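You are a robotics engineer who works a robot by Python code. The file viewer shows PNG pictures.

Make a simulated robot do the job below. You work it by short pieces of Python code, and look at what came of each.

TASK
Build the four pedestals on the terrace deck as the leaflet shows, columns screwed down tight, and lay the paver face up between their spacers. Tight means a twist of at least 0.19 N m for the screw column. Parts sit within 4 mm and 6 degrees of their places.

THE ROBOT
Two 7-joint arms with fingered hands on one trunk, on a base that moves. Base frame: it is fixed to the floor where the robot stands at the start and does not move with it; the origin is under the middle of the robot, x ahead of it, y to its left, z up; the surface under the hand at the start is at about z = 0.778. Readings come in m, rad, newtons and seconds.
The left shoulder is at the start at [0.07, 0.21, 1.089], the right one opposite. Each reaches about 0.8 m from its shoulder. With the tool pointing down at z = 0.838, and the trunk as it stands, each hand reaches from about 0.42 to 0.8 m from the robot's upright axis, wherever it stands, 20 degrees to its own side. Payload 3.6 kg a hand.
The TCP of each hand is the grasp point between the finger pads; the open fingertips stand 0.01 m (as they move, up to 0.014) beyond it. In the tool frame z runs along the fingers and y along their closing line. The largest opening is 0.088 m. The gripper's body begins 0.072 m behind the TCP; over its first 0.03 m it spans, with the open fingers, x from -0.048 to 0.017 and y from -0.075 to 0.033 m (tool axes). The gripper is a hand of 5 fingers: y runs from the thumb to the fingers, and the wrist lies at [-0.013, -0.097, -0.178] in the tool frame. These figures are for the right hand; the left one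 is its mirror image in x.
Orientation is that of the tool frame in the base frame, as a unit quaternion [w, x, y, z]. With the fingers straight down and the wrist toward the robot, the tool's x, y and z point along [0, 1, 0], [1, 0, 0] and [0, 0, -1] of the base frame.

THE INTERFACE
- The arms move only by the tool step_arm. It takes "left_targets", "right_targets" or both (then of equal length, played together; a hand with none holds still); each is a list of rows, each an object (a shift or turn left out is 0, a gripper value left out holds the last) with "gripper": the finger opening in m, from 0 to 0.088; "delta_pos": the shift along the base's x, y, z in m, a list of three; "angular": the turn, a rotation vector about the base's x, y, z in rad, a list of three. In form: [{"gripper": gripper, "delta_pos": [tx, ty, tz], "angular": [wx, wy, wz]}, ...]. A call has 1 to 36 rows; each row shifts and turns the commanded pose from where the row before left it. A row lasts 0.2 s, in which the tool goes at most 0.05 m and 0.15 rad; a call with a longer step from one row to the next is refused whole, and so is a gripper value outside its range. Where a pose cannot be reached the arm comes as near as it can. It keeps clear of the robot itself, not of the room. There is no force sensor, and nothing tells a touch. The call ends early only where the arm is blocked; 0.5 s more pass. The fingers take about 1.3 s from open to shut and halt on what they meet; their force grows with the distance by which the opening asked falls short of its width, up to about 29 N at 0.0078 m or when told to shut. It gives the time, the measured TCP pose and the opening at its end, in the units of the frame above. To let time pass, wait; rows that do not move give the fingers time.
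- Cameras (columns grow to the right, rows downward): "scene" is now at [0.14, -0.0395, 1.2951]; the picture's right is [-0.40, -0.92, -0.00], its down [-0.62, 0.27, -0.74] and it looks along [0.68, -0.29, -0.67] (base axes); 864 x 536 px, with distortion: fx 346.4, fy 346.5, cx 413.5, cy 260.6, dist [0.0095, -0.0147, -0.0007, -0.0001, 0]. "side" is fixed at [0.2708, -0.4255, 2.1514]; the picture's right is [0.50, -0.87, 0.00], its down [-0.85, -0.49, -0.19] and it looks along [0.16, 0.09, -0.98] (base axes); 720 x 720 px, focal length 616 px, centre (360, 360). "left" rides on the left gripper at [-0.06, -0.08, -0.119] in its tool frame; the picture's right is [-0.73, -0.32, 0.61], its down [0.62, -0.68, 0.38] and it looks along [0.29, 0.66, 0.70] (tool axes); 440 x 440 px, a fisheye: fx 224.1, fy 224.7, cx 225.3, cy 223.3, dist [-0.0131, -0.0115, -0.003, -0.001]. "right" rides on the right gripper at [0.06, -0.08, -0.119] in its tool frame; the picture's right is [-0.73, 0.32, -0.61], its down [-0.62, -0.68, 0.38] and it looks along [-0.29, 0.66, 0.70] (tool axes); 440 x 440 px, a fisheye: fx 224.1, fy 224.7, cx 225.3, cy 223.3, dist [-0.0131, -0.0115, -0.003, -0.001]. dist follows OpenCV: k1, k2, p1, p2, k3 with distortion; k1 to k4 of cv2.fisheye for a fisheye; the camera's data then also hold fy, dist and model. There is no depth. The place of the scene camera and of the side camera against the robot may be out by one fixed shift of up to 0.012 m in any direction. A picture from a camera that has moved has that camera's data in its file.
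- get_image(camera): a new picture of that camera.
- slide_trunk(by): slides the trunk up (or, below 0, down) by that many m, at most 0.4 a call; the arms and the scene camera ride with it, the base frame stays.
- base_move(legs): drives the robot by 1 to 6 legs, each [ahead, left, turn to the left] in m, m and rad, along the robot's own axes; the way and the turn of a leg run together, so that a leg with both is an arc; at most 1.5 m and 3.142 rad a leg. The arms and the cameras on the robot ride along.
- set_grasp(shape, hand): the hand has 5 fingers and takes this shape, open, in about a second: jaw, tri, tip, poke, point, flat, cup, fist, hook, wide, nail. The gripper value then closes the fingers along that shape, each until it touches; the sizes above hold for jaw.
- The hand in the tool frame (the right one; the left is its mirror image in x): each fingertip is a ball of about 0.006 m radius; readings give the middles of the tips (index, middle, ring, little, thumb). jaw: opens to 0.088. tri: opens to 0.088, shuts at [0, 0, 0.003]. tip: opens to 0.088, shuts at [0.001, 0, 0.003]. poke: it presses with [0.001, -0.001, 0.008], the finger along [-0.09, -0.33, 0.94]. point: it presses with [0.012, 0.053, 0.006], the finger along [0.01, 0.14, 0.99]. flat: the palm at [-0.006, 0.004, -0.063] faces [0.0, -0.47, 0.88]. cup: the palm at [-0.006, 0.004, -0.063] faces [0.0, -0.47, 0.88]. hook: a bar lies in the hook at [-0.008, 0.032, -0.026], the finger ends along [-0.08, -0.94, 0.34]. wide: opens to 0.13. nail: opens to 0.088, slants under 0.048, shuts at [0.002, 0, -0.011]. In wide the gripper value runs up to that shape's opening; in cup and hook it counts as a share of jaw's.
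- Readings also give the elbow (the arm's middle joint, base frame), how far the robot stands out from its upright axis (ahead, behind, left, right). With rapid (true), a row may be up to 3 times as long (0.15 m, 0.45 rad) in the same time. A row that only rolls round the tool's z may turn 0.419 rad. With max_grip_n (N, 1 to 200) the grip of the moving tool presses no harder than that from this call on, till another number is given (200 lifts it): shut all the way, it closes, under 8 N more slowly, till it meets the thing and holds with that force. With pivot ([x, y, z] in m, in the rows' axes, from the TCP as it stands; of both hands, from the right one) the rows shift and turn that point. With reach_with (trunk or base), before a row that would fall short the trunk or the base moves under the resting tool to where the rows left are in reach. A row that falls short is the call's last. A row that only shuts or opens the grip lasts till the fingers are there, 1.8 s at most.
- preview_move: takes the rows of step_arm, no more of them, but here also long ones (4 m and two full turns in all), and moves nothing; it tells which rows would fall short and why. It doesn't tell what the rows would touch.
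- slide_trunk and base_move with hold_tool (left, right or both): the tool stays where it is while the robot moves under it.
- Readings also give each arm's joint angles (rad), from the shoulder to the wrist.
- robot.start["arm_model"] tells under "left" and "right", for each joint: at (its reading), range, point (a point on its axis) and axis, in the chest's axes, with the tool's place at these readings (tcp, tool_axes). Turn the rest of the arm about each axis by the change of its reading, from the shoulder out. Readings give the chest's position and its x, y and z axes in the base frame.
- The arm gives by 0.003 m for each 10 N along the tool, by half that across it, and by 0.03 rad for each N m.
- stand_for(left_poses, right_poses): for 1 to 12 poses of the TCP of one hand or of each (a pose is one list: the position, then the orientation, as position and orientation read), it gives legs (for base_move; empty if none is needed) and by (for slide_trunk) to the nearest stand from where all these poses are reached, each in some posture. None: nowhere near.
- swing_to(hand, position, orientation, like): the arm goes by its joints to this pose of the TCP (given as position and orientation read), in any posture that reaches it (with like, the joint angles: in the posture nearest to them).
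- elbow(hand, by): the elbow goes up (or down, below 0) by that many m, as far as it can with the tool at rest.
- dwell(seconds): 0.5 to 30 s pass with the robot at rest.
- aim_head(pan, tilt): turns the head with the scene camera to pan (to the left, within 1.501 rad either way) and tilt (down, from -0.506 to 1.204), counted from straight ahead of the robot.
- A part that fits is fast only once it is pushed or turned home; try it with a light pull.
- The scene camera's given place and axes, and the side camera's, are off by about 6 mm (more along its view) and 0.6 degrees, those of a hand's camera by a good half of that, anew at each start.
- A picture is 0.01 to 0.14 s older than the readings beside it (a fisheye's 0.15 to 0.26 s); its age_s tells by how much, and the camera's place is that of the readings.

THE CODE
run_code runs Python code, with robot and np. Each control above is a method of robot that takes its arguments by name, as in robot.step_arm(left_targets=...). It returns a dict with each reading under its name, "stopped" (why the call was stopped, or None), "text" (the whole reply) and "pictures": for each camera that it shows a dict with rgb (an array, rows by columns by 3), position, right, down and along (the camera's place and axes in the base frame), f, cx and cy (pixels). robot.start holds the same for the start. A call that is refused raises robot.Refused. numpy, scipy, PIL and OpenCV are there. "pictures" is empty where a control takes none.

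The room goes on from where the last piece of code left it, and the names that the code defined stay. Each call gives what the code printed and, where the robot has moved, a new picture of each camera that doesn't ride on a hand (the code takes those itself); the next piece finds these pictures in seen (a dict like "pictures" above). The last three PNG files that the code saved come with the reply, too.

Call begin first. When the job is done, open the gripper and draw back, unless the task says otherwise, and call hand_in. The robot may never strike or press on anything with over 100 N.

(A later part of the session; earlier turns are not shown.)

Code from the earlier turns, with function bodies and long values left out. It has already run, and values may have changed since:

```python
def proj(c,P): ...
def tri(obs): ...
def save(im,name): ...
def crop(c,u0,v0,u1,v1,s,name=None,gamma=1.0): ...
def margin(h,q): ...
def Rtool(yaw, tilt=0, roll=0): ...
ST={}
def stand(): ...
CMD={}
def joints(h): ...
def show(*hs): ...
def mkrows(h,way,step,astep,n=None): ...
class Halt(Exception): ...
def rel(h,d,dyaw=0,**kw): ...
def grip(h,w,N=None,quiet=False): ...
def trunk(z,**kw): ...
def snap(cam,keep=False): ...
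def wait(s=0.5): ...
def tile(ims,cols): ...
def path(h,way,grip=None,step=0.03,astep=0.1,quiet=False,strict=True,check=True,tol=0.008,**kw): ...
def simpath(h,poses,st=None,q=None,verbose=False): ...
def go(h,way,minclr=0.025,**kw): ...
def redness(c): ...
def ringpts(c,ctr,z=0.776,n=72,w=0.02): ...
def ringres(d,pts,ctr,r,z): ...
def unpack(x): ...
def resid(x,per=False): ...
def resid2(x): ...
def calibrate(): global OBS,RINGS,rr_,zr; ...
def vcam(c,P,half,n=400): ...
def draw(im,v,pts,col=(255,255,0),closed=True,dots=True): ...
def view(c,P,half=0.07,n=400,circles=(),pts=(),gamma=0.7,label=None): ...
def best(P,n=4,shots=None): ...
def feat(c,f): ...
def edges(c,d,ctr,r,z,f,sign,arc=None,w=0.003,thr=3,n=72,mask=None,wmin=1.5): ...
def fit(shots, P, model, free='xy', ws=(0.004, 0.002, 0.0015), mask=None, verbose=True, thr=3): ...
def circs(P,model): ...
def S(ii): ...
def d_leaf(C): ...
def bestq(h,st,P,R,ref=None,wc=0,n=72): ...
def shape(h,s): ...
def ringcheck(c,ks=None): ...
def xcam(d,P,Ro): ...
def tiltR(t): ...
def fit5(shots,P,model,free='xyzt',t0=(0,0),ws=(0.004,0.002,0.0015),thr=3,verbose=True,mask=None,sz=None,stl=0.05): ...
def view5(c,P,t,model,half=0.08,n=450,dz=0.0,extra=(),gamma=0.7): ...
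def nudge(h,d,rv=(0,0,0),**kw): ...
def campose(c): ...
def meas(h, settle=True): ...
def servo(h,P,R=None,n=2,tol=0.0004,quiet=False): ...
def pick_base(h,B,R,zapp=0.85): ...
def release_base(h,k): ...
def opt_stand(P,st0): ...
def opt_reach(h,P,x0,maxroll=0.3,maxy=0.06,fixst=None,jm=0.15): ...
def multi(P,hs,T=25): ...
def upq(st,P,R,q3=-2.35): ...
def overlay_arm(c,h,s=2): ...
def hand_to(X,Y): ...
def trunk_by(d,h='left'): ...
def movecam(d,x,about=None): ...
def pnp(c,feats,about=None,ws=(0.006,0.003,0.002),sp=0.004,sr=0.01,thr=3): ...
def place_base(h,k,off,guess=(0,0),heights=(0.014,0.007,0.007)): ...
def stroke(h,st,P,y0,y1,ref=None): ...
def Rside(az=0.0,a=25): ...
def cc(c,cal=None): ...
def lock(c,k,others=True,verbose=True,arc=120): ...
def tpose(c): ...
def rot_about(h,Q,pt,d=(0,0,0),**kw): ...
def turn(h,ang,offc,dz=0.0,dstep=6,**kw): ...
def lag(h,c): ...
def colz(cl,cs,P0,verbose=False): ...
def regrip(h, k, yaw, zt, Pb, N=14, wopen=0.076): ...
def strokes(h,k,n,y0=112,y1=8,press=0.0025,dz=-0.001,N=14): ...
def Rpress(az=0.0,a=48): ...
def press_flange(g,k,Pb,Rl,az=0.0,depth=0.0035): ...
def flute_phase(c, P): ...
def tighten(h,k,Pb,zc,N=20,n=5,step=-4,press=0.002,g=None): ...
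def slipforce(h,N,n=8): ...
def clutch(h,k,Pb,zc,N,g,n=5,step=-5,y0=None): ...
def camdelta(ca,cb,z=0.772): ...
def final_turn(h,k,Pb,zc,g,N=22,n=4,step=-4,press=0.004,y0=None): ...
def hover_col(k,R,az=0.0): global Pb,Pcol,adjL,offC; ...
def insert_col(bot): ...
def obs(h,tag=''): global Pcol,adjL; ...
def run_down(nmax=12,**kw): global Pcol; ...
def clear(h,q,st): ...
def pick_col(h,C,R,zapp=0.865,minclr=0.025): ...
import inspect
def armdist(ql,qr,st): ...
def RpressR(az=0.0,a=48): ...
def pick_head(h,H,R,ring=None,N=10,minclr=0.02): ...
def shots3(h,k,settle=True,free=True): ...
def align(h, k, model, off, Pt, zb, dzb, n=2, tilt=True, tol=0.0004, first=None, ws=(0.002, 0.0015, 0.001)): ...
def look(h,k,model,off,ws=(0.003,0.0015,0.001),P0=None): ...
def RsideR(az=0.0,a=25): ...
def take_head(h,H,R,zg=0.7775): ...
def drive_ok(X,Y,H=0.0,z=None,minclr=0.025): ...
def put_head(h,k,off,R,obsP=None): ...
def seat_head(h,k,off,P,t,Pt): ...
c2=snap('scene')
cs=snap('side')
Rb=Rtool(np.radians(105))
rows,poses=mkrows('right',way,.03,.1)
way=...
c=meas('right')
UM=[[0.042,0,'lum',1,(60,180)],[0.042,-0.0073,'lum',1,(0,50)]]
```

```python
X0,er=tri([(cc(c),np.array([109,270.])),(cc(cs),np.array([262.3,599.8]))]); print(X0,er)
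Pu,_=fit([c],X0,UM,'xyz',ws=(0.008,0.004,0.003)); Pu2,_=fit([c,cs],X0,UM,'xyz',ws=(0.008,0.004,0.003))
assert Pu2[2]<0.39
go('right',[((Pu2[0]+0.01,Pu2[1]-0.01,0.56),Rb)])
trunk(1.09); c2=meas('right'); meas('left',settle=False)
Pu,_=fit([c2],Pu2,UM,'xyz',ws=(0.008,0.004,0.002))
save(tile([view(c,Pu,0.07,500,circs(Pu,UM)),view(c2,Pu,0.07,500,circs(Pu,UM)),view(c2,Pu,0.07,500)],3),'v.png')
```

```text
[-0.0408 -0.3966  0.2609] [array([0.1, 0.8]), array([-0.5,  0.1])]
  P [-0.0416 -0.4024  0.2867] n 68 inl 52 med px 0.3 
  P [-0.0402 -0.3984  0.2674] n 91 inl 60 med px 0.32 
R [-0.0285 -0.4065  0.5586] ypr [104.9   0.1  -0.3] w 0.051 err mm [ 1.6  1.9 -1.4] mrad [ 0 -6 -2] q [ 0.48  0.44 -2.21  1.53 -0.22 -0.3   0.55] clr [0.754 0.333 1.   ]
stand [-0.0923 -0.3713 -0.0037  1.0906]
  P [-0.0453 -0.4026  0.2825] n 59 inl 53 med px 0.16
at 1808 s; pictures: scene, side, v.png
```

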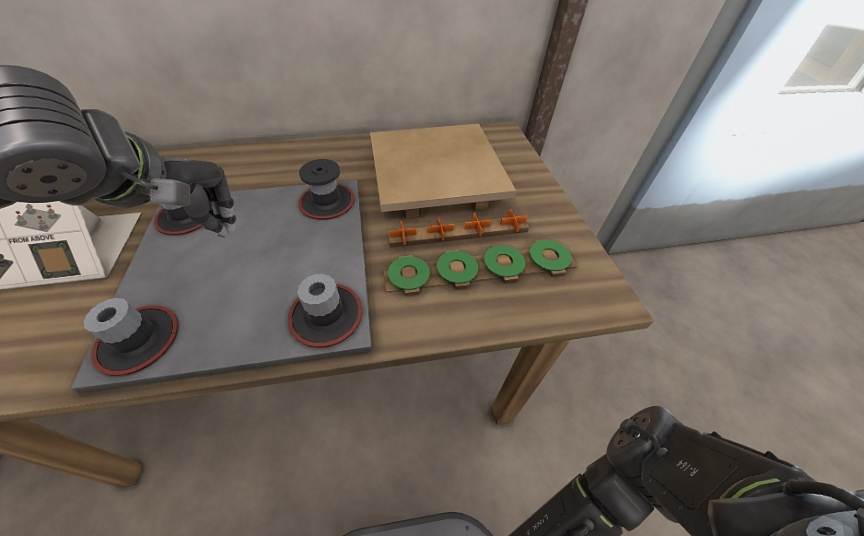

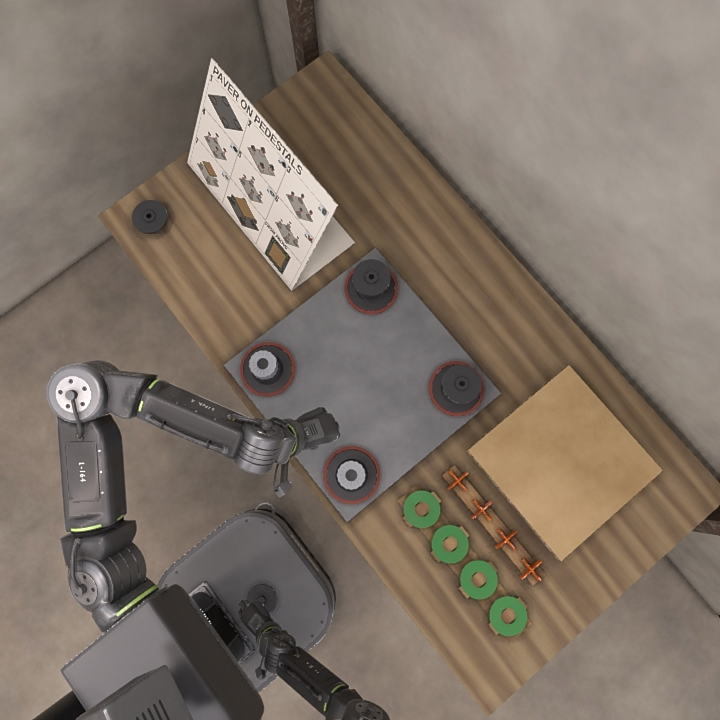

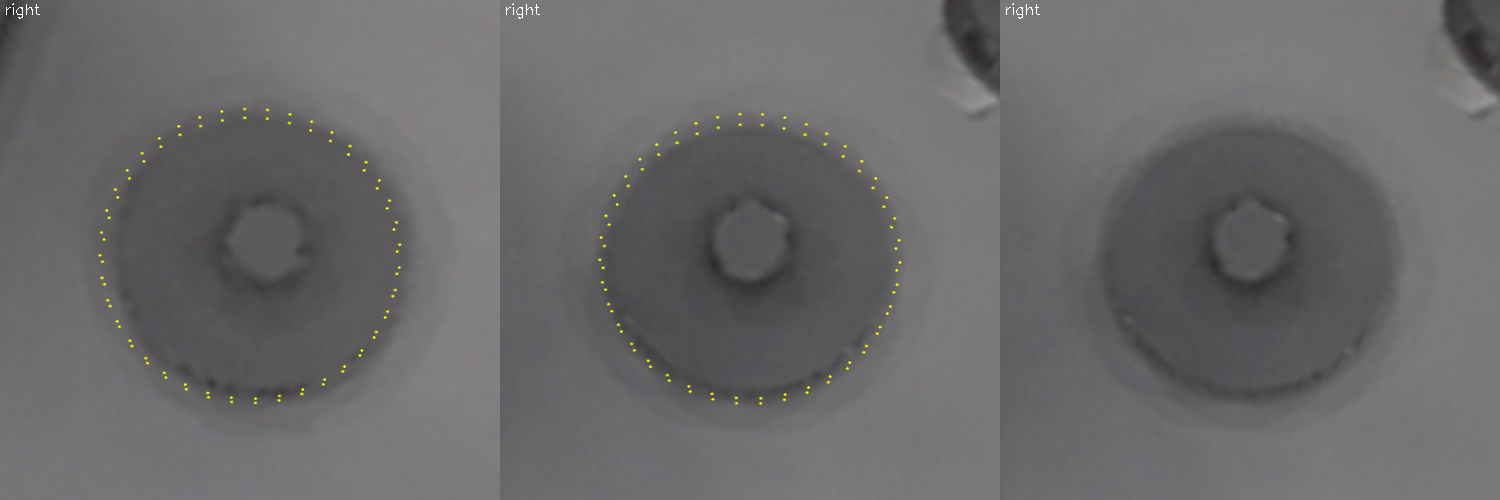

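```python
go('left',[((0.42,-0.18,1.08),Rtool(-0.4))]); trunk(1.02); meas('right'); meas('left',settle=False); show()
SM=[[0.011,0.0125,'lum',-1,None]]
sh=[c,c2]
for dx,dy,z in ((0.06,-0.06,0.36),(0.02,0.04,0.36),(0.01,-0.005,0.345)):
    go('right',[((Pu[0]+dx,Pu[1]+dy,z),Rb)]); sh.append(meas('right'))
ob=[]
for c_ in sh:
    Q,_=fit([c_],np.array([-0.042,-0.399,0.268]),SM,'xy',ws=(0.007,0.004,0.002),thr=2); ob.append((cc(c_),proj(cc(c_),Q+[0,0,0.0125])))
X1,er=tri(ob[1:]); print(X1,er)
Pu=X1-[0,0,0.0125]
save(tile([view(c_,Pu,0.06,400,circs(Pu,UM+SM),gamma=0.6) for c_ in sh],3),'v.png')
```

```text
L [ 0.4198 -0.1786  1.078 ] ypr [-22.9   0.1   0. ] w 0.0 err mm [-0.2  1.4 -2. ] mrad [1 1 0] q [ 2.15  0.99 -1.75  1.9   1.64 -1.2   0.55] clr [0.375 0.328 0.329]
stand [-0.0926 -0.3706 -0.0037  1.0201]
L [ 0.4185 -0.1794  1.0076] ypr [-22.9   0.1   0.2] w 0.0 err mm [-0.6 -0.5 -0.3] mrad [-2 -2  2] q [ 2.18  0.99 -1.78  1.9   1.65 -1.18  0.55] clr [0.354 0.26  0.258]
R [-0.03   -0.4067  0.3788] ypr [104.9   0.1  -0.2] w 0.051 err mm [ 0.6 -0.4 -0.1] mrad [ 0 -1  2] q [ 0.48  0.44 -2.21  1.53 -0.22 -0.3   0.55] clr [0.797 0.335 1.   ]
R [ 0.0151 -0.4642  0.3604] ypr [105.4  -0.1  -0.1] w 0.051 err mm [ 0.3 -1.5  0.4] mrad [ 3 -1  6] q [ 0.53  0.54 -2.18  1.43 -0.24 -0.09  0.54] clr [0.816 0.326 1.   ]
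R [-0.0251 -0.3626  0.3594] ypr [104.7   0.1  -0. ] w 0.051 err mm [ 0.2  0.  -0.6] mrad [-2 -1 -6] q [ 0.46  0.29 -2.2   1.37 -0.15 -0.28  0.55] clr [0.766 0.31  1.   ]
R [-0.0358 -0.4079  0.3462] ypr [105.2   0.1  -0.1] w 0.051 err mm [-0.6 -0.2  1.2] mrad [-1 -3  4] q [ 0.39  0.4  -2.14  1.35 -0.25 -0.2   0.52] clr [0.808 0.338 1.   ]
  P [-0.0411 -0.3986  0.268 ] n 68 inl 61 med px 0.25 
  P [-0.0437 -0.3998  0.268 ] n 69 inl 50 med px 0.26 
  P [-0.0402 -0.4049  0.268 ] n 57 inl 44 med px 0.31 
  P [-0.0449 -0.4     0.268 ] n 72 inl 60 med px 0.21 
  P [-0.0455 -0.4025  0.268 ] n 70 inl 39 med px 0.39 
[-0.0428 -0.3954  0.2667] [array([-0.2, -0. ]), array([-1. , -0.5]), array([1.2, 0.1]), array([0.4, 0.5])]
at 1817 s; pictures: scene, side, v.png
```

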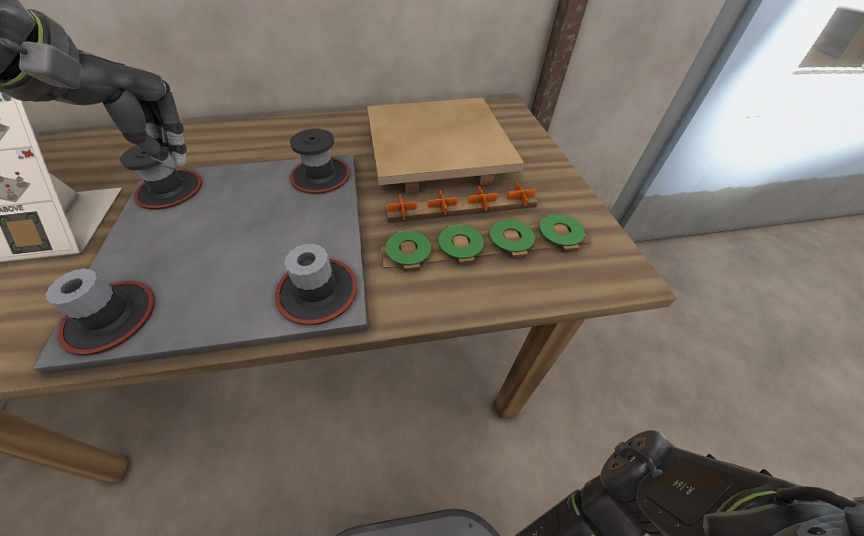

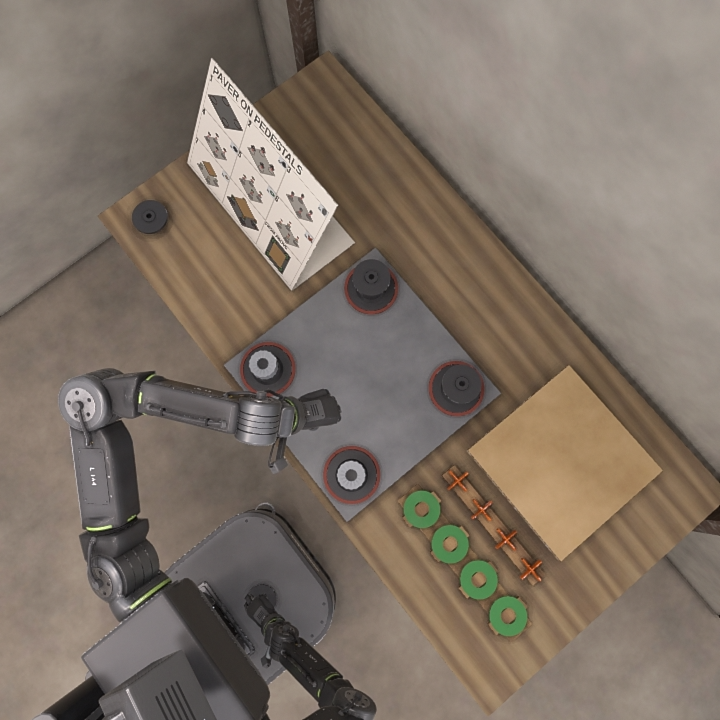

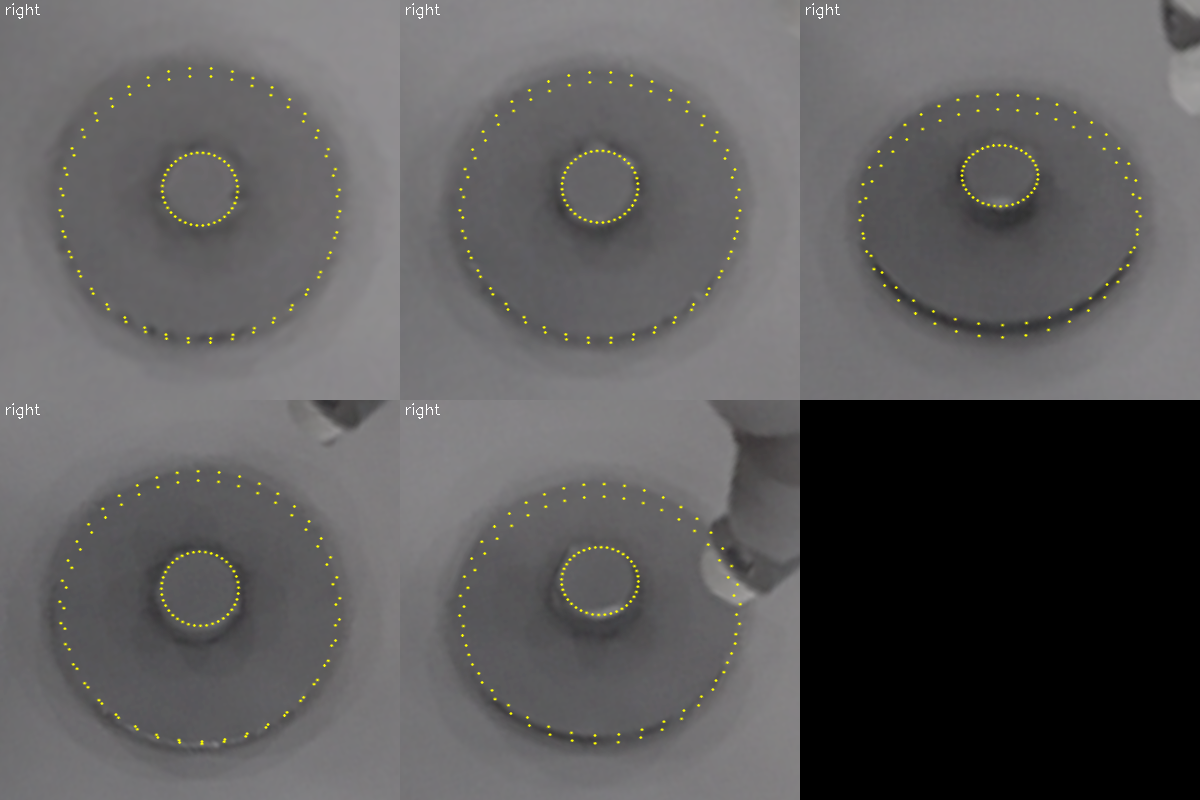

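```python
grip('right',0.042,12,quiet=True)
sh=sh[2:]
for dx,dy,z in ((0.035,-0.035,0.31),(0.0,0.025,0.31),(0.0,0.0,0.295)):
    go('right',[((Pu[0]+dx,Pu[1]+dy,z),Rb)],step=0.02); sh.append(meas('right'))
Q,M=fit(sh,Pu,SM,'xyzr',ws=(0.004,0.002,0.0015),thr=2)
Q2,M2=fit(sh,Q,[[0.042,0,'lum',-1,(0,60)]],'xyz',ws=(0.003,0.002,0.0015),thr=2)
Pu=Q
rows,_=mkrows('right',[((Pu[0],Pu[1],Pu[2]+0.009),Rb)],0.006,0.1); print(robot.preview_move(right_targets=rows)['text'][:500])
save(tile([view(c_,Pu,0.06,400,circs(Pu,UM+M),gamma=0.6) for c_ in sh],3),'v.png')
```

```text
R [-0.0064 -0.4297  0.3099] ypr [105.1   0.    0. ] w 0.042 err mm [ 1.4  0.7 -0.1] mrad [0 0 2] q [ 0.35  0.36 -2.06  1.1  -0.27  0.01  0.51] clr [0.817 0.324 1.   ]
R [-0.0423 -0.3709  0.3099] ypr [104.9  -0.1   0.1] w 0.042 err mm [ 0.5 -0.5 -0.1] mrad [ 1  3 -2] q [ 0.28  0.23 -2.06  1.05 -0.25 -0.1   0.51] clr [0.796 0.328 1.   ]
R [-0.0421 -0.3953  0.2945] ypr [104.9  -0.1   0.1] w 0.042 err mm [ 0.7  0.1 -0.5] mrad [ 1  3 -2] q [ 0.22  0.26 -1.98  0.97 -0.3  -0.    0.47] clr [0.82 0.34 1.  ]
  P [-0.0437 -0.3974  0.2583] n 328 inl 203 med px 0.46 [(np.float64(0.0116), 0.0125)]
  P [-0.0429 -0.3968  0.2596] n 119 inl 65 med px 0.57 
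every row is in reach
right fingertips at the last pose, as now bent (base frame): [[-0.188, -0.328, 0.264], [-0.175, -0.33, 0.265], [-0.164, -0.364, 0.314], [-0.155, -0.366, 0.32], [-0.187, -0.384, 0.265]]
at 1823 s; pictures: scene, side, v.png
```

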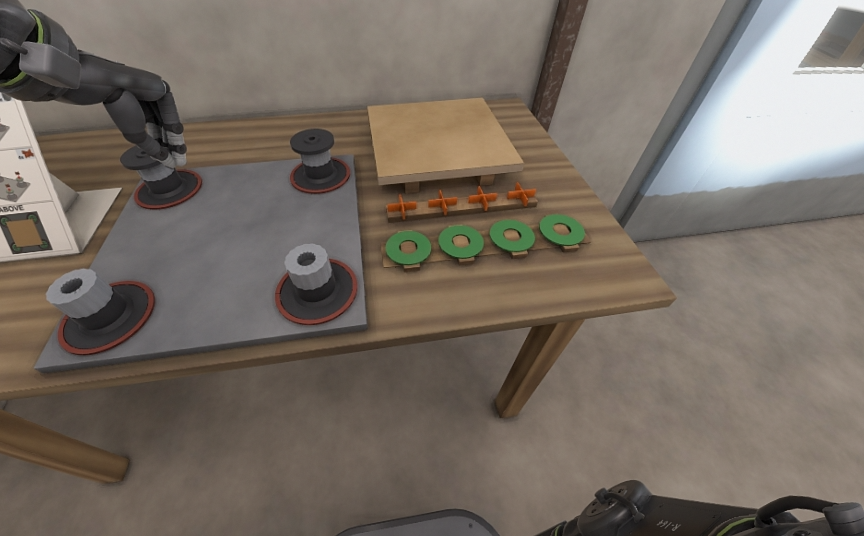

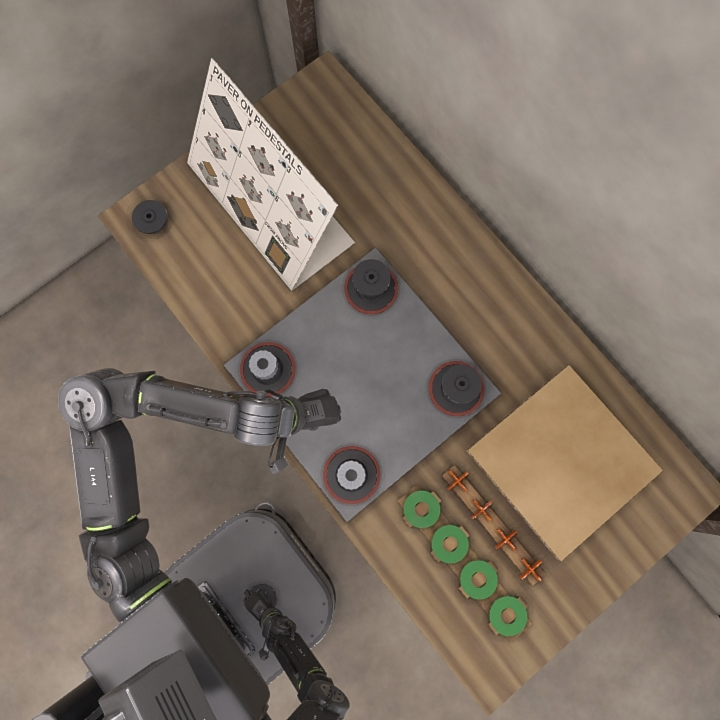

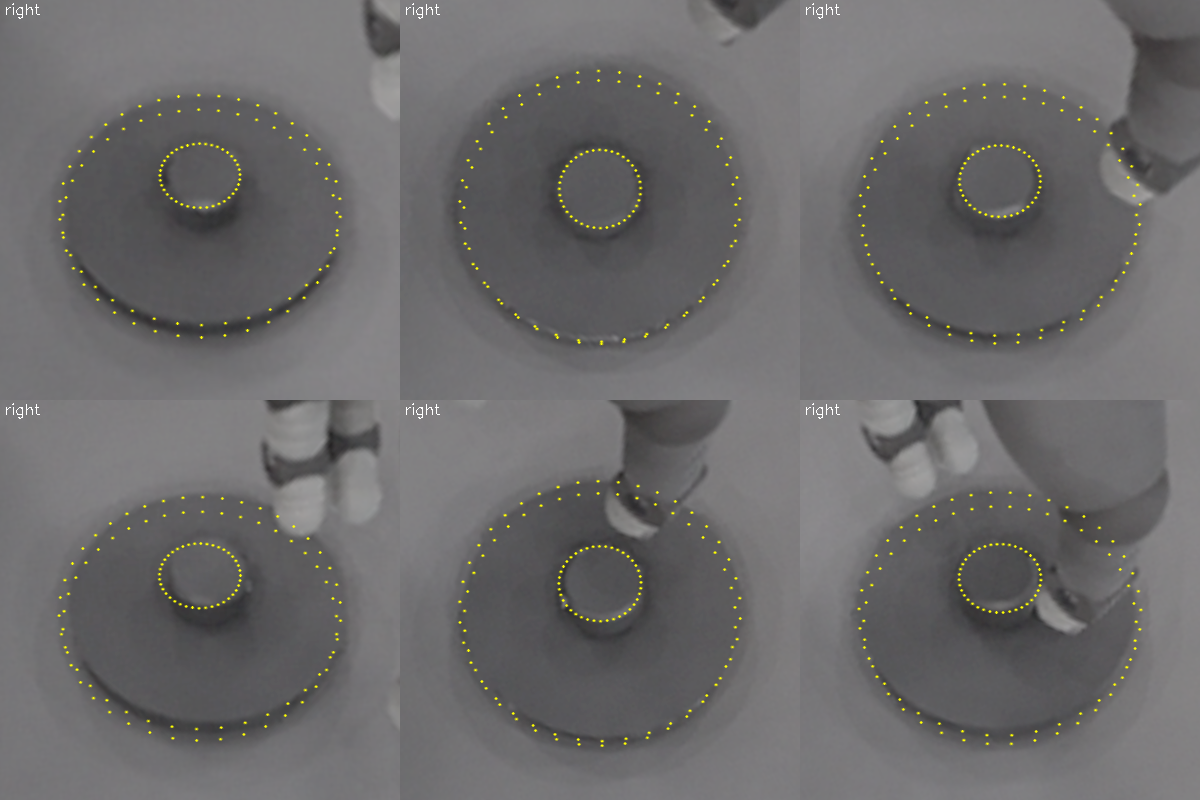

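```python
h='right'
Q,_=fit([sh[-1]],Pu,[[0.0113,0.0125,'lum',-1,None]],'xy',ws=(0.002,0.0015),thr=2); Pu[:2]=0.5*(Pu[:2]+Q[:2])
tg=np.array([Pu[0],Pu[1],0.272])+Rb@np.array([0.001,0,0])
go(h,[(tg,Rb)],step=0.006); wait(); c=snap(h); print(lag(h,c)); ims=[view(c,Pu,0.06,400,gamma=0.6)]
for i in range(3):
    rel(h,(0,0,-0.0015),quiet=True,check=False); wait(); c=snap(h); print(np.round(campose(c)[0],4),lag(h,c),ST['right_fingertips'][0],ST['right_fingertips'][4]); ims.append(view(c,Pu,0.06,400,gamma=0.6))
    if lag(h,c)[0][2]>1.5: break
save(tile(ims,4),'v.png')
```

```text
P [-0.0438 -0.3968  0.2583] n 54 inl 39 med px 0.27 
R [-0.0445 -0.3993  0.2724] ypr [105.4   0.1  -0.2] w 0.042 err mm [ 0.2 -2.   0.4] mrad [-1 -4  6] q [ 0.14  0.19 -1.87  0.76 -0.34  0.11  0.4 ] clr [0.83  0.343 1.   ]
(array([-1.1, -1.4,  0.5]), array([-3.5, -4.7,  3.7]))
[-0.045  -0.3978  0.2713] (array([-0.2, -0.5,  0.8]), array([-2.2, -5.2,  3.8])) [0.0064, 0.0272, 0.0039] [0.0, -0.028, 0.0026]
[-0.0444 -0.3975  0.2703] (array([ 0.3, -0.2,  1.3]), array([-2.9, -7.7,  4. ])) [0.0064, 0.0272, 0.0039] [0.0, -0.028, 0.0026]
[-0.0453 -0.3986  0.269 ] (array([-0.6, -1.3,  1.5]), array([-2.5, -6.7,  5.8])) [0.0064, 0.0272, 0.0039] [0.0, -0.028, 0.0026]
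at 1828 s; pictures: scene, side, v.png
```

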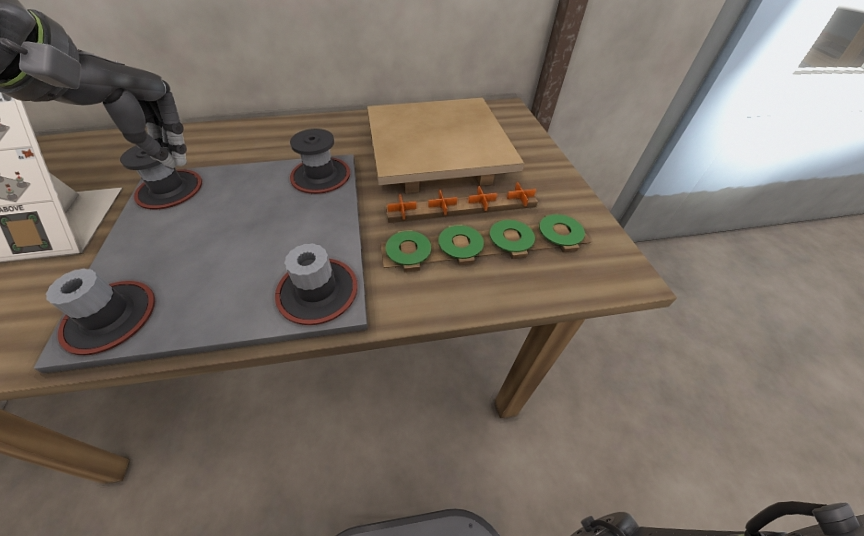

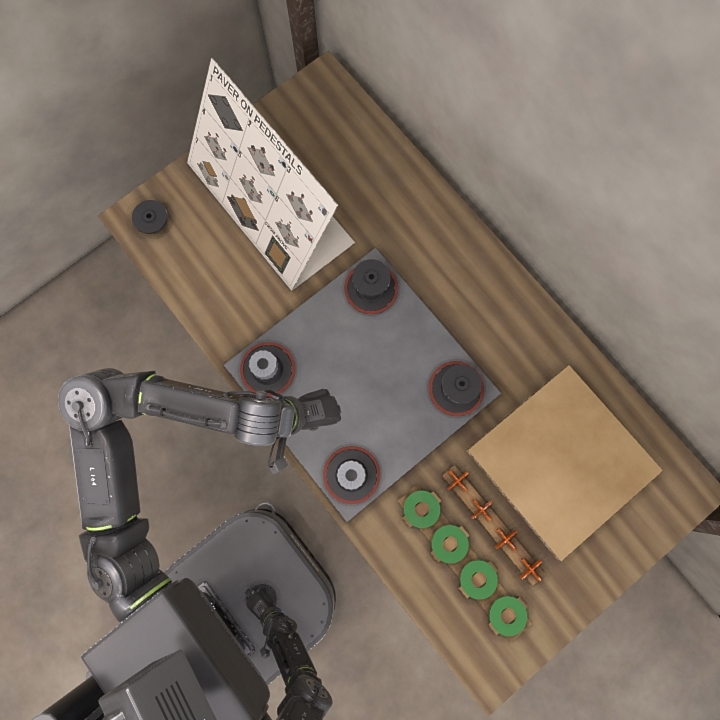

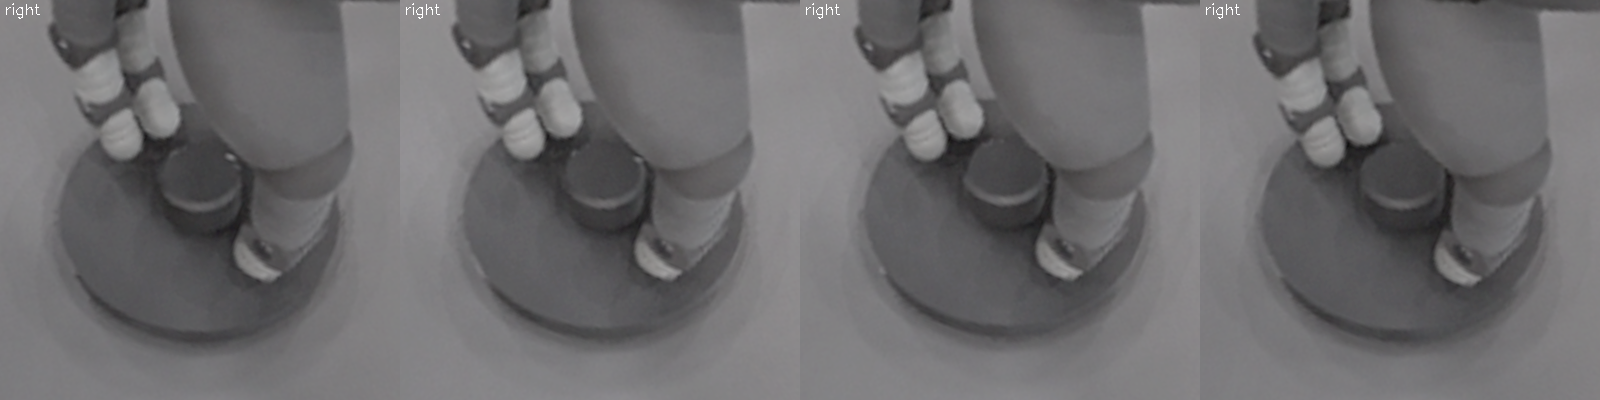

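```python
rel(h,(0,0,-0.0015),quiet=True,check=False); wait(); c=snap(h); print(np.round(campose(c)[0],4),lag(h,c),ST['right_fingertips']); ims=[view(c,Pu,0.06,400,gamma=0.6)]
if lag(h,c)[0][2]>2.2: rel(h,(0,0,0.001),quiet=True,check=False)
grip(h,0.0,14); wait(); c=snap(h); print(ST['right_fingertips']); ims.append(view(c,Pu,0.06,400,gamma=0.6))
rel(h,(0,0,0.02),step=0.005); 
for i in range(2):
    wait(2); c=snap(h); Pc,Rc=campose(c); print(ST['right_fingertips'],ST['right_grip_width']); ims.append(view(c,Pc-[0,0,0.01],0.06,400,gamma=0.6))
save(tile(ims,4),'v.png')
```

```text
[-0.0449 -0.3979  0.2678] (array([-0.2, -0.6,  1.8]), array([-1.8, -8.5,  3. ])) [[0.0081, 0.0278, 0.0028], [-0.0068, 0.0266, 0.0028], [-0.0211, -0.0057, -0.0467], [-0.0298, -0.0074, -0.0515], [0.0, -0.028, 0.0026]]
R [-0.0449 -0.3973  0.2679] ypr [105.1  -0.   -0.2] w 0.0228 err mm [-0.1  0.   1.9] mrad [ 1 -4  2] q [ 0.12  0.16 -1.84  0.69 -0.35  0.15  0.38] clr [0.832 0.343 1.   ]
[[0.0074, 0.011, 0.0054], [-0.0072, 0.0176, 0.0031], [-0.0211, -0.0057, -0.0467], [-0.0298, -0.0074, -0.0515], [-0.0005, -0.0173, 0.0026]]
R [-0.0447 -0.3995  0.286 ] ypr [105.2   0.3  -0.2] w 0.0136 err mm [ 0.1 -2.2 -0. ] mrad [-4 -6  4] q [ 0.18  0.24 -1.94  0.9  -0.33  0.03  0.44] clr [0.825 0.342 1.   ]
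[[0.0064, 0.0102, 0.0038], [-0.0071, 0.0159, 0.0031], [-0.0218, -0.0042, -0.0546], [-0.0307, -0.0055, -0.0579], [0.0, -0.0154, 0.0032]] 0.0139
[[0.0083, 0.0098, 0.0039], [-0.0071, 0.0159, 0.0031], [-0.0218, -0.0042, -0.0546], [-0.0307, -0.0055, -0.0579], [0.0003, -0.0155, 0.0017]] 0.0139
at 1836 s; pictures: scene, side, v.png
```

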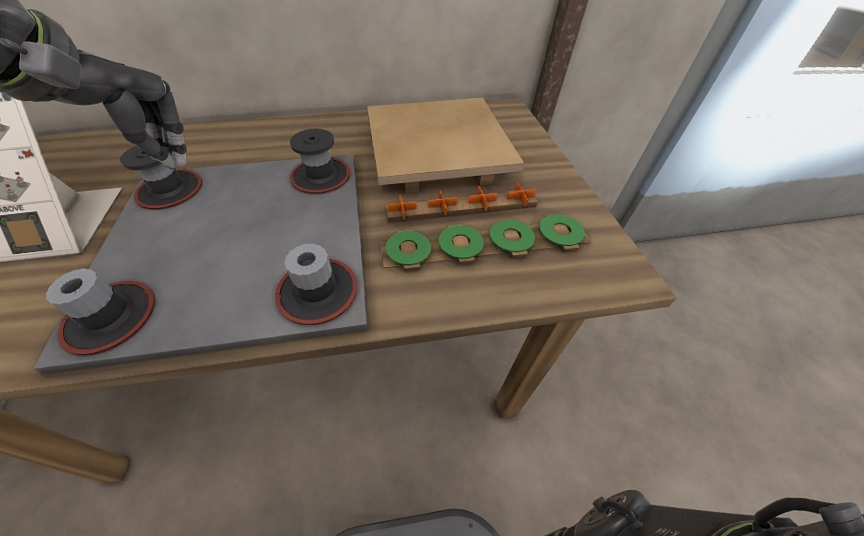

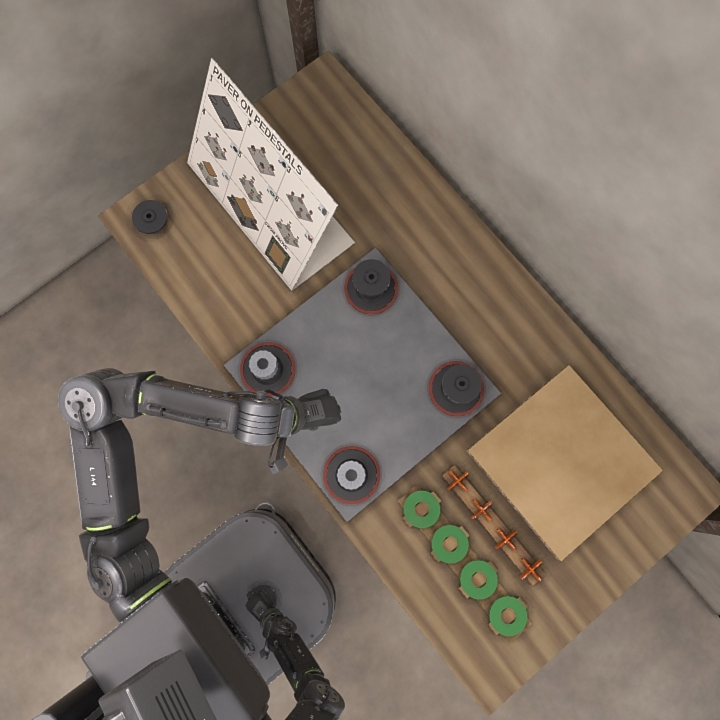

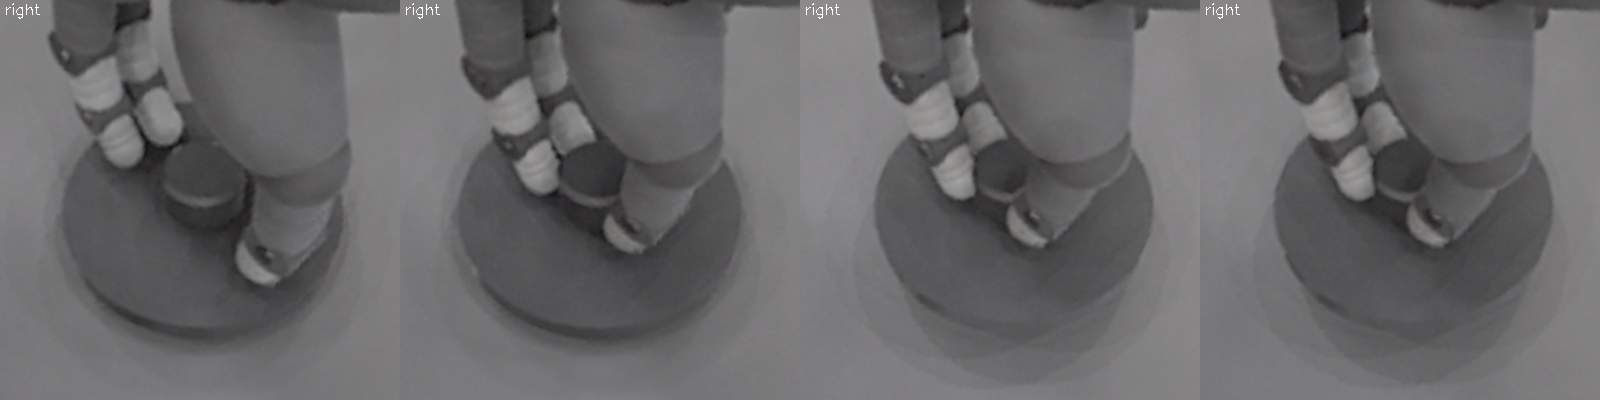

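```python
def inhand_u(c):
    Pc,Rc=campose(c); P,t=fit5([c],Pc+Rc@np.array([-0.004,0,0.0105]),UM,ws=(0.004,0.002,0.0015),thr=2,verbose=False); print('  off',np.round(Rc.T@(P-Pc)*1000,1),'tilt',np.round(np.degrees(t),1),ST['right_fingertips'][0],ST['right_fingertips'][1],ST['right_fingertips'][4],ST['right_grip_width']); return view5(c,P,t,UM,half=0.06,n=400,gamma=0.6)
rel(h,(0,0,0.015),step=0.008,quiet=True); wait(); ims=[inhand_u(snap(h))]
for i in range(3):
    P0=CMD[h][0]; path(h,[(P0+[0.02,0,0.01],None),(P0+[0,0,0],None),(P0+[0,-0.02,0.01],None),(P0,None)],quiet=True); wait(3); ims.append(inhand_u(snap(h)))
save(tile(ims,4),'v.png')
```

```text
off [-4.9  0.4 10.5] tilt [ 0.6 -2. ] [0.0083, 0.0098, 0.0039] [-0.0071, 0.0159, 0.0031] [0.0003, -0.0155, 0.0017] 0.0139
  off [-5.2  0.4 10.4] tilt [ 0.8 -1.3] [0.0079, 0.01, 0.0029] [-0.0075, 0.0156, 0.0021] [-0.0001, -0.0146, 0.0031] 0.0148
  off [-5.1  0.4 10.2] tilt [ 0.7 -2.8] [0.0092, 0.0098, 0.0045] [-0.0071, 0.0163, 0.0017] [0.0, -0.0141, 0.0036] 0.0137
  off [-5.   0.5 10.3] tilt [ 1.1 -2.3] [0.0082, 0.0091, 0.0037] [-0.0071, 0.0163, 0.0017] [0.0, -0.0141, 0.0036] 0.0142
at 1851 s; pictures: scene, side, v.png
```

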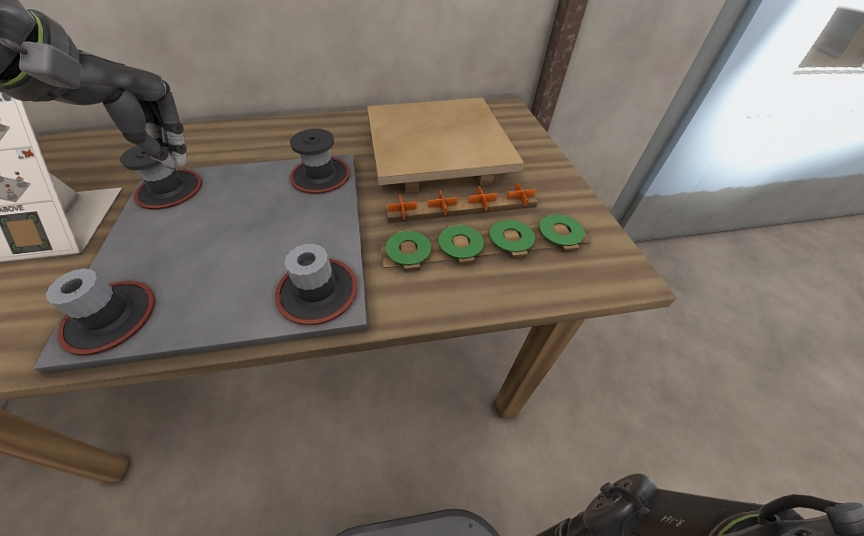

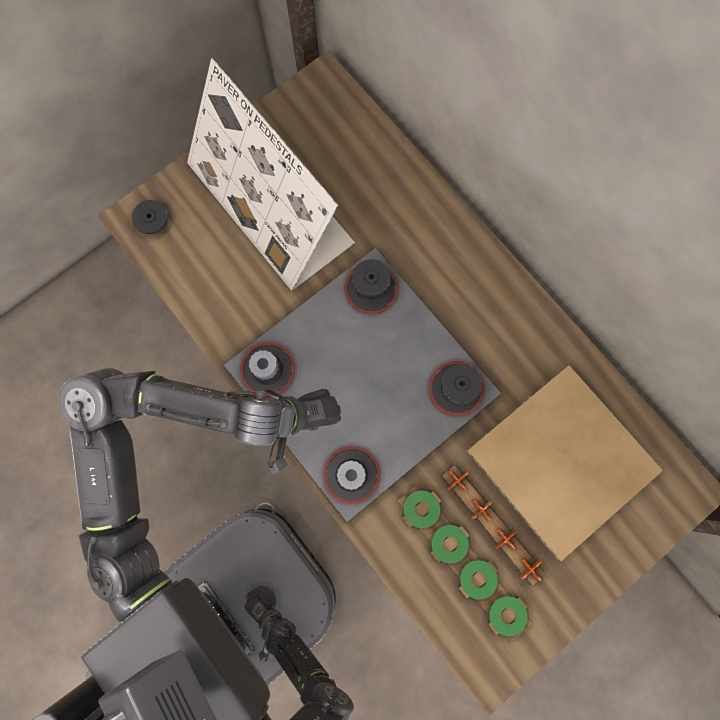

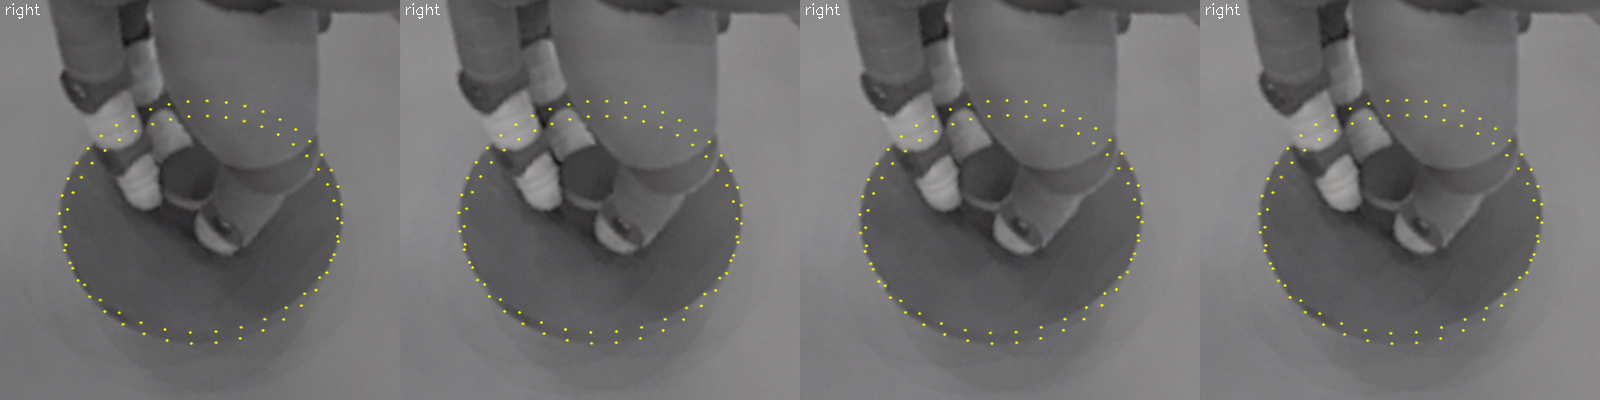

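```python
def held(h,lo,hi):
    f=np.array(ST[h+'_fingertips']); w=f[1,1]-f[4,1]
    if not lo<w<hi: print('GRIP CHANGED',f); raise Halt('grip')
    return round(w,4)
go(h,[((-0.02,-0.40,0.36),Rb)],step=0.02); held(h,0.026,0.036)
trunk(1.2); meas('right'); meas('left',settle=False); held(h,0.026,0.036)
for w_ in [((0.07,-0.42,0.65),Rb),((0.16,-0.43,0.80),Rtool(np.radians(70))),((0.22,-0.44,0.91),Rtool(np.radians(40))),((0.36,-0.46,0.96),Rtool(np.radians(20)))]:
    go(h,[w_],step=0.02,astep=0.07); held(h,0.026,0.036)
wait(); save(inhand_u(snap(h)),'v.png')
```

```text
R [-0.0201 -0.4008  0.3583] ypr [105.1   0.2  -0.4] w 0.0142 err mm [-0.1 -0.8 -1.7] mrad [-2 -7  2] q [ 0.47  0.39 -2.2   1.42 -0.22 -0.24  0.56] clr [0.791 0.323 1.   ]
stand [-0.0906 -0.3712 -0.0037  1.1964]
R [ 0.0693 -0.419   0.651 ] ypr [105.2   0.    0. ] w 0.0143 err mm [-0.7  1.   1. ] mrad [0 0 4] q [ 0.98  0.49 -2.4   1.89  0.06 -0.32  0.56] clr [0.677 0.255 1.   ]
R [ 0.159  -0.4303  0.7987] ypr [70.2  0.1  0.3] w 0.0144 err mm [-1.  -0.3 -1.3] mrad [0 6 4] q [ 1.16  0.83 -2.15  2.37  0.2  -0.72  0.84] clr [0.622 0.243 1.   ]
PREVIEW: right hand would fall short: row 5, 6, 7, 8 (row 5: joint 4 at its end (1 is at the shoulder); short by 0.008 m and 0.035 rad; the last pose is in reach with the trunk moved by 0.05 m; with reach_with the robot looks for a place from which the rows are in reach)
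right fingertips at the last pose, as now bent (base frame): [[0.051, -0.481, 0.907], [0.063, -0.493, 0.908], [0.048, -0.514, 0.965], [0.05, -0.522, 0.969], [0.032, -0.496, 0.908]]
Traceback (most recent call last):
  File "code144", line 8, in <module>
    go(h,[w_],step=0.02,astep=0.07); held(h,0.026,0.036)
    ~~^^^^^^^^^^^^^^^^^^^^^^^^^^^^^
  File "code16", line 15, in go
    return path(h,way,**kw)
  File "code14", line 9, in path
    print('PREVIEW:',pv['text'][:900]); raise Halt('preview')
                                        ^^^^^^^^^^^^^^^^^^^^^
Halt: preview
at 1860 s; pictures: scene, side
```

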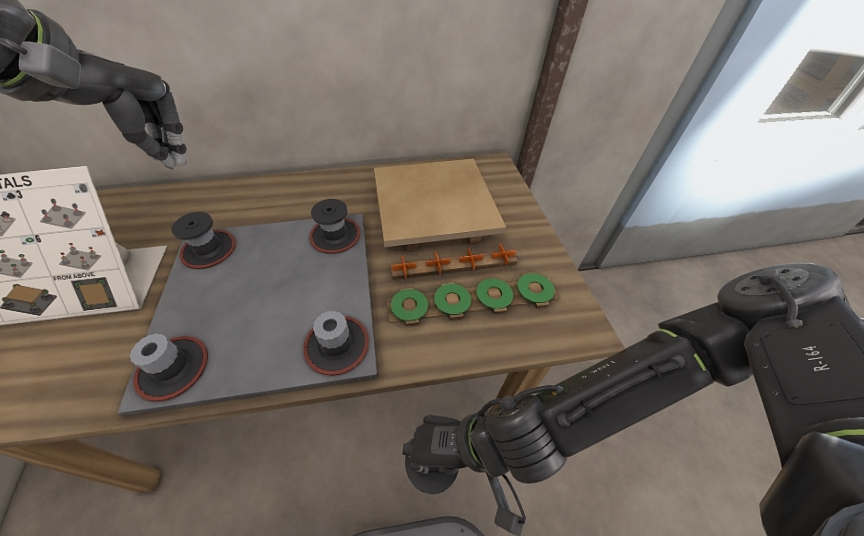

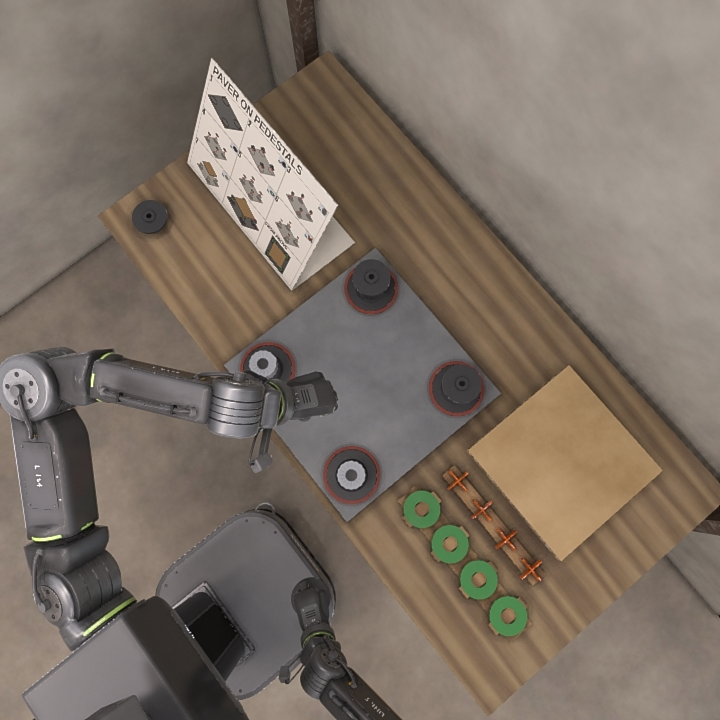

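```python
for w_ in [((0.23,-0.42,0.86),Rtool(np.radians(68))),((0.31,-0.42,0.92),Rtool(np.radians(55))),((0.39,-0.40,0.97),Rtool(np.radians(20)))]:
    go(h,[w_],step=0.02,astep=0.07); held(h,0.026,0.036)
go('left',[((0.40,-0.18,1.05),Rtool(-0.3))])
drive_ok(0.04,-0.135); held(h,0.026,0.036)
save(inhand_u(snap(h)),'v.png')
st=stand()
for a in (0,-20):
    qr=bestq('right',st,(0.53,-0.148,0.99),RsideR(0,a),ref=joints('right'),wc=10); ql=bestq('left',st,(0.53,-0.135,0.99),Rside(0,-a),ref=joints('left'),wc=10)
    print(a,np.round(qr,2),round(margin('right',qr),2),np.round(clear('right',qr,st),3),np.round(ql,2),round(margin('left',ql),2),np.round(clear('left',ql,st),3),round(armdist(ql,qr,st),3))
```

```text
R [ 0.2302 -0.4214  0.859 ] ypr [68.1  0.   0.1] w 0.0144 err mm [ 0.2 -1.4 -1. ] mrad [0 2 2] q [ 1.46  0.79 -2.12  2.34  0.58 -0.66  0.78] clr [0.585 0.216 1.   ]
R [ 0.3089 -0.4215  0.9199] ypr [54.9 -0.1  0.1] w 0.0154 err mm [-1.1 -1.5 -0.1] mrad [ 2  0 -2] q [ 1.66  0.76 -2.05  2.25  0.85 -0.7   0.85] clr [0.569 0.223 0.17 ]
R [ 0.389  -0.4011  0.971 ] ypr [20.1 -0.  -0.2] w 0.0154 err mm [-1.  -1.1  1. ] mrad [-3 -1  3] q [ 1.69  0.57 -1.86  2.08  0.9  -1.12  1.37] clr [0.55 0.23 0.22]
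L [ 0.3997 -0.1789  1.0482] ypr [-17.2   0.3   0.1] w 0.0 err mm [-0.3  1.1 -1.8] mrad [4 4 0] q [ 1.99  1.08 -1.93  2.15  1.24 -1.02  0.9 ] clr [0.373 0.301 0.3  ]
drive clearance [0.129 0.207 0.222]
stand [ 0.0363 -0.137  -0.014   1.1934] odo [-0.0139, -0.1428, -0.391]
  off [-6.5  0.7 10.4] tilt [-0.7 -0. ] [0.0082, 0.0103, 0.0036] [-0.0071, 0.0163, 0.0017] [-0.0007, -0.0135, 0.0015] 0.0154
0 [ 1.2   0.84 -1.83  1.9   1.71  0.47  1.04] 0.61 [0.297 0.061 0.138] [ 1.29  0.82 -1.96  1.92  1.8   0.56  1.  ] 0.59 [0.166 0.061 0.138] 0.017
-20 [ 1.05  0.73 -1.8   1.74  1.41  0.8   1.44] 0.62 [0.29  0.001 0.078] [ 0.89  0.88 -1.29  2.05  0.33 -0.34  2.14] 0.46 [0.196 0.122 0.184] 0.017
at 1870 s; pictures: scene, side, v.png
```

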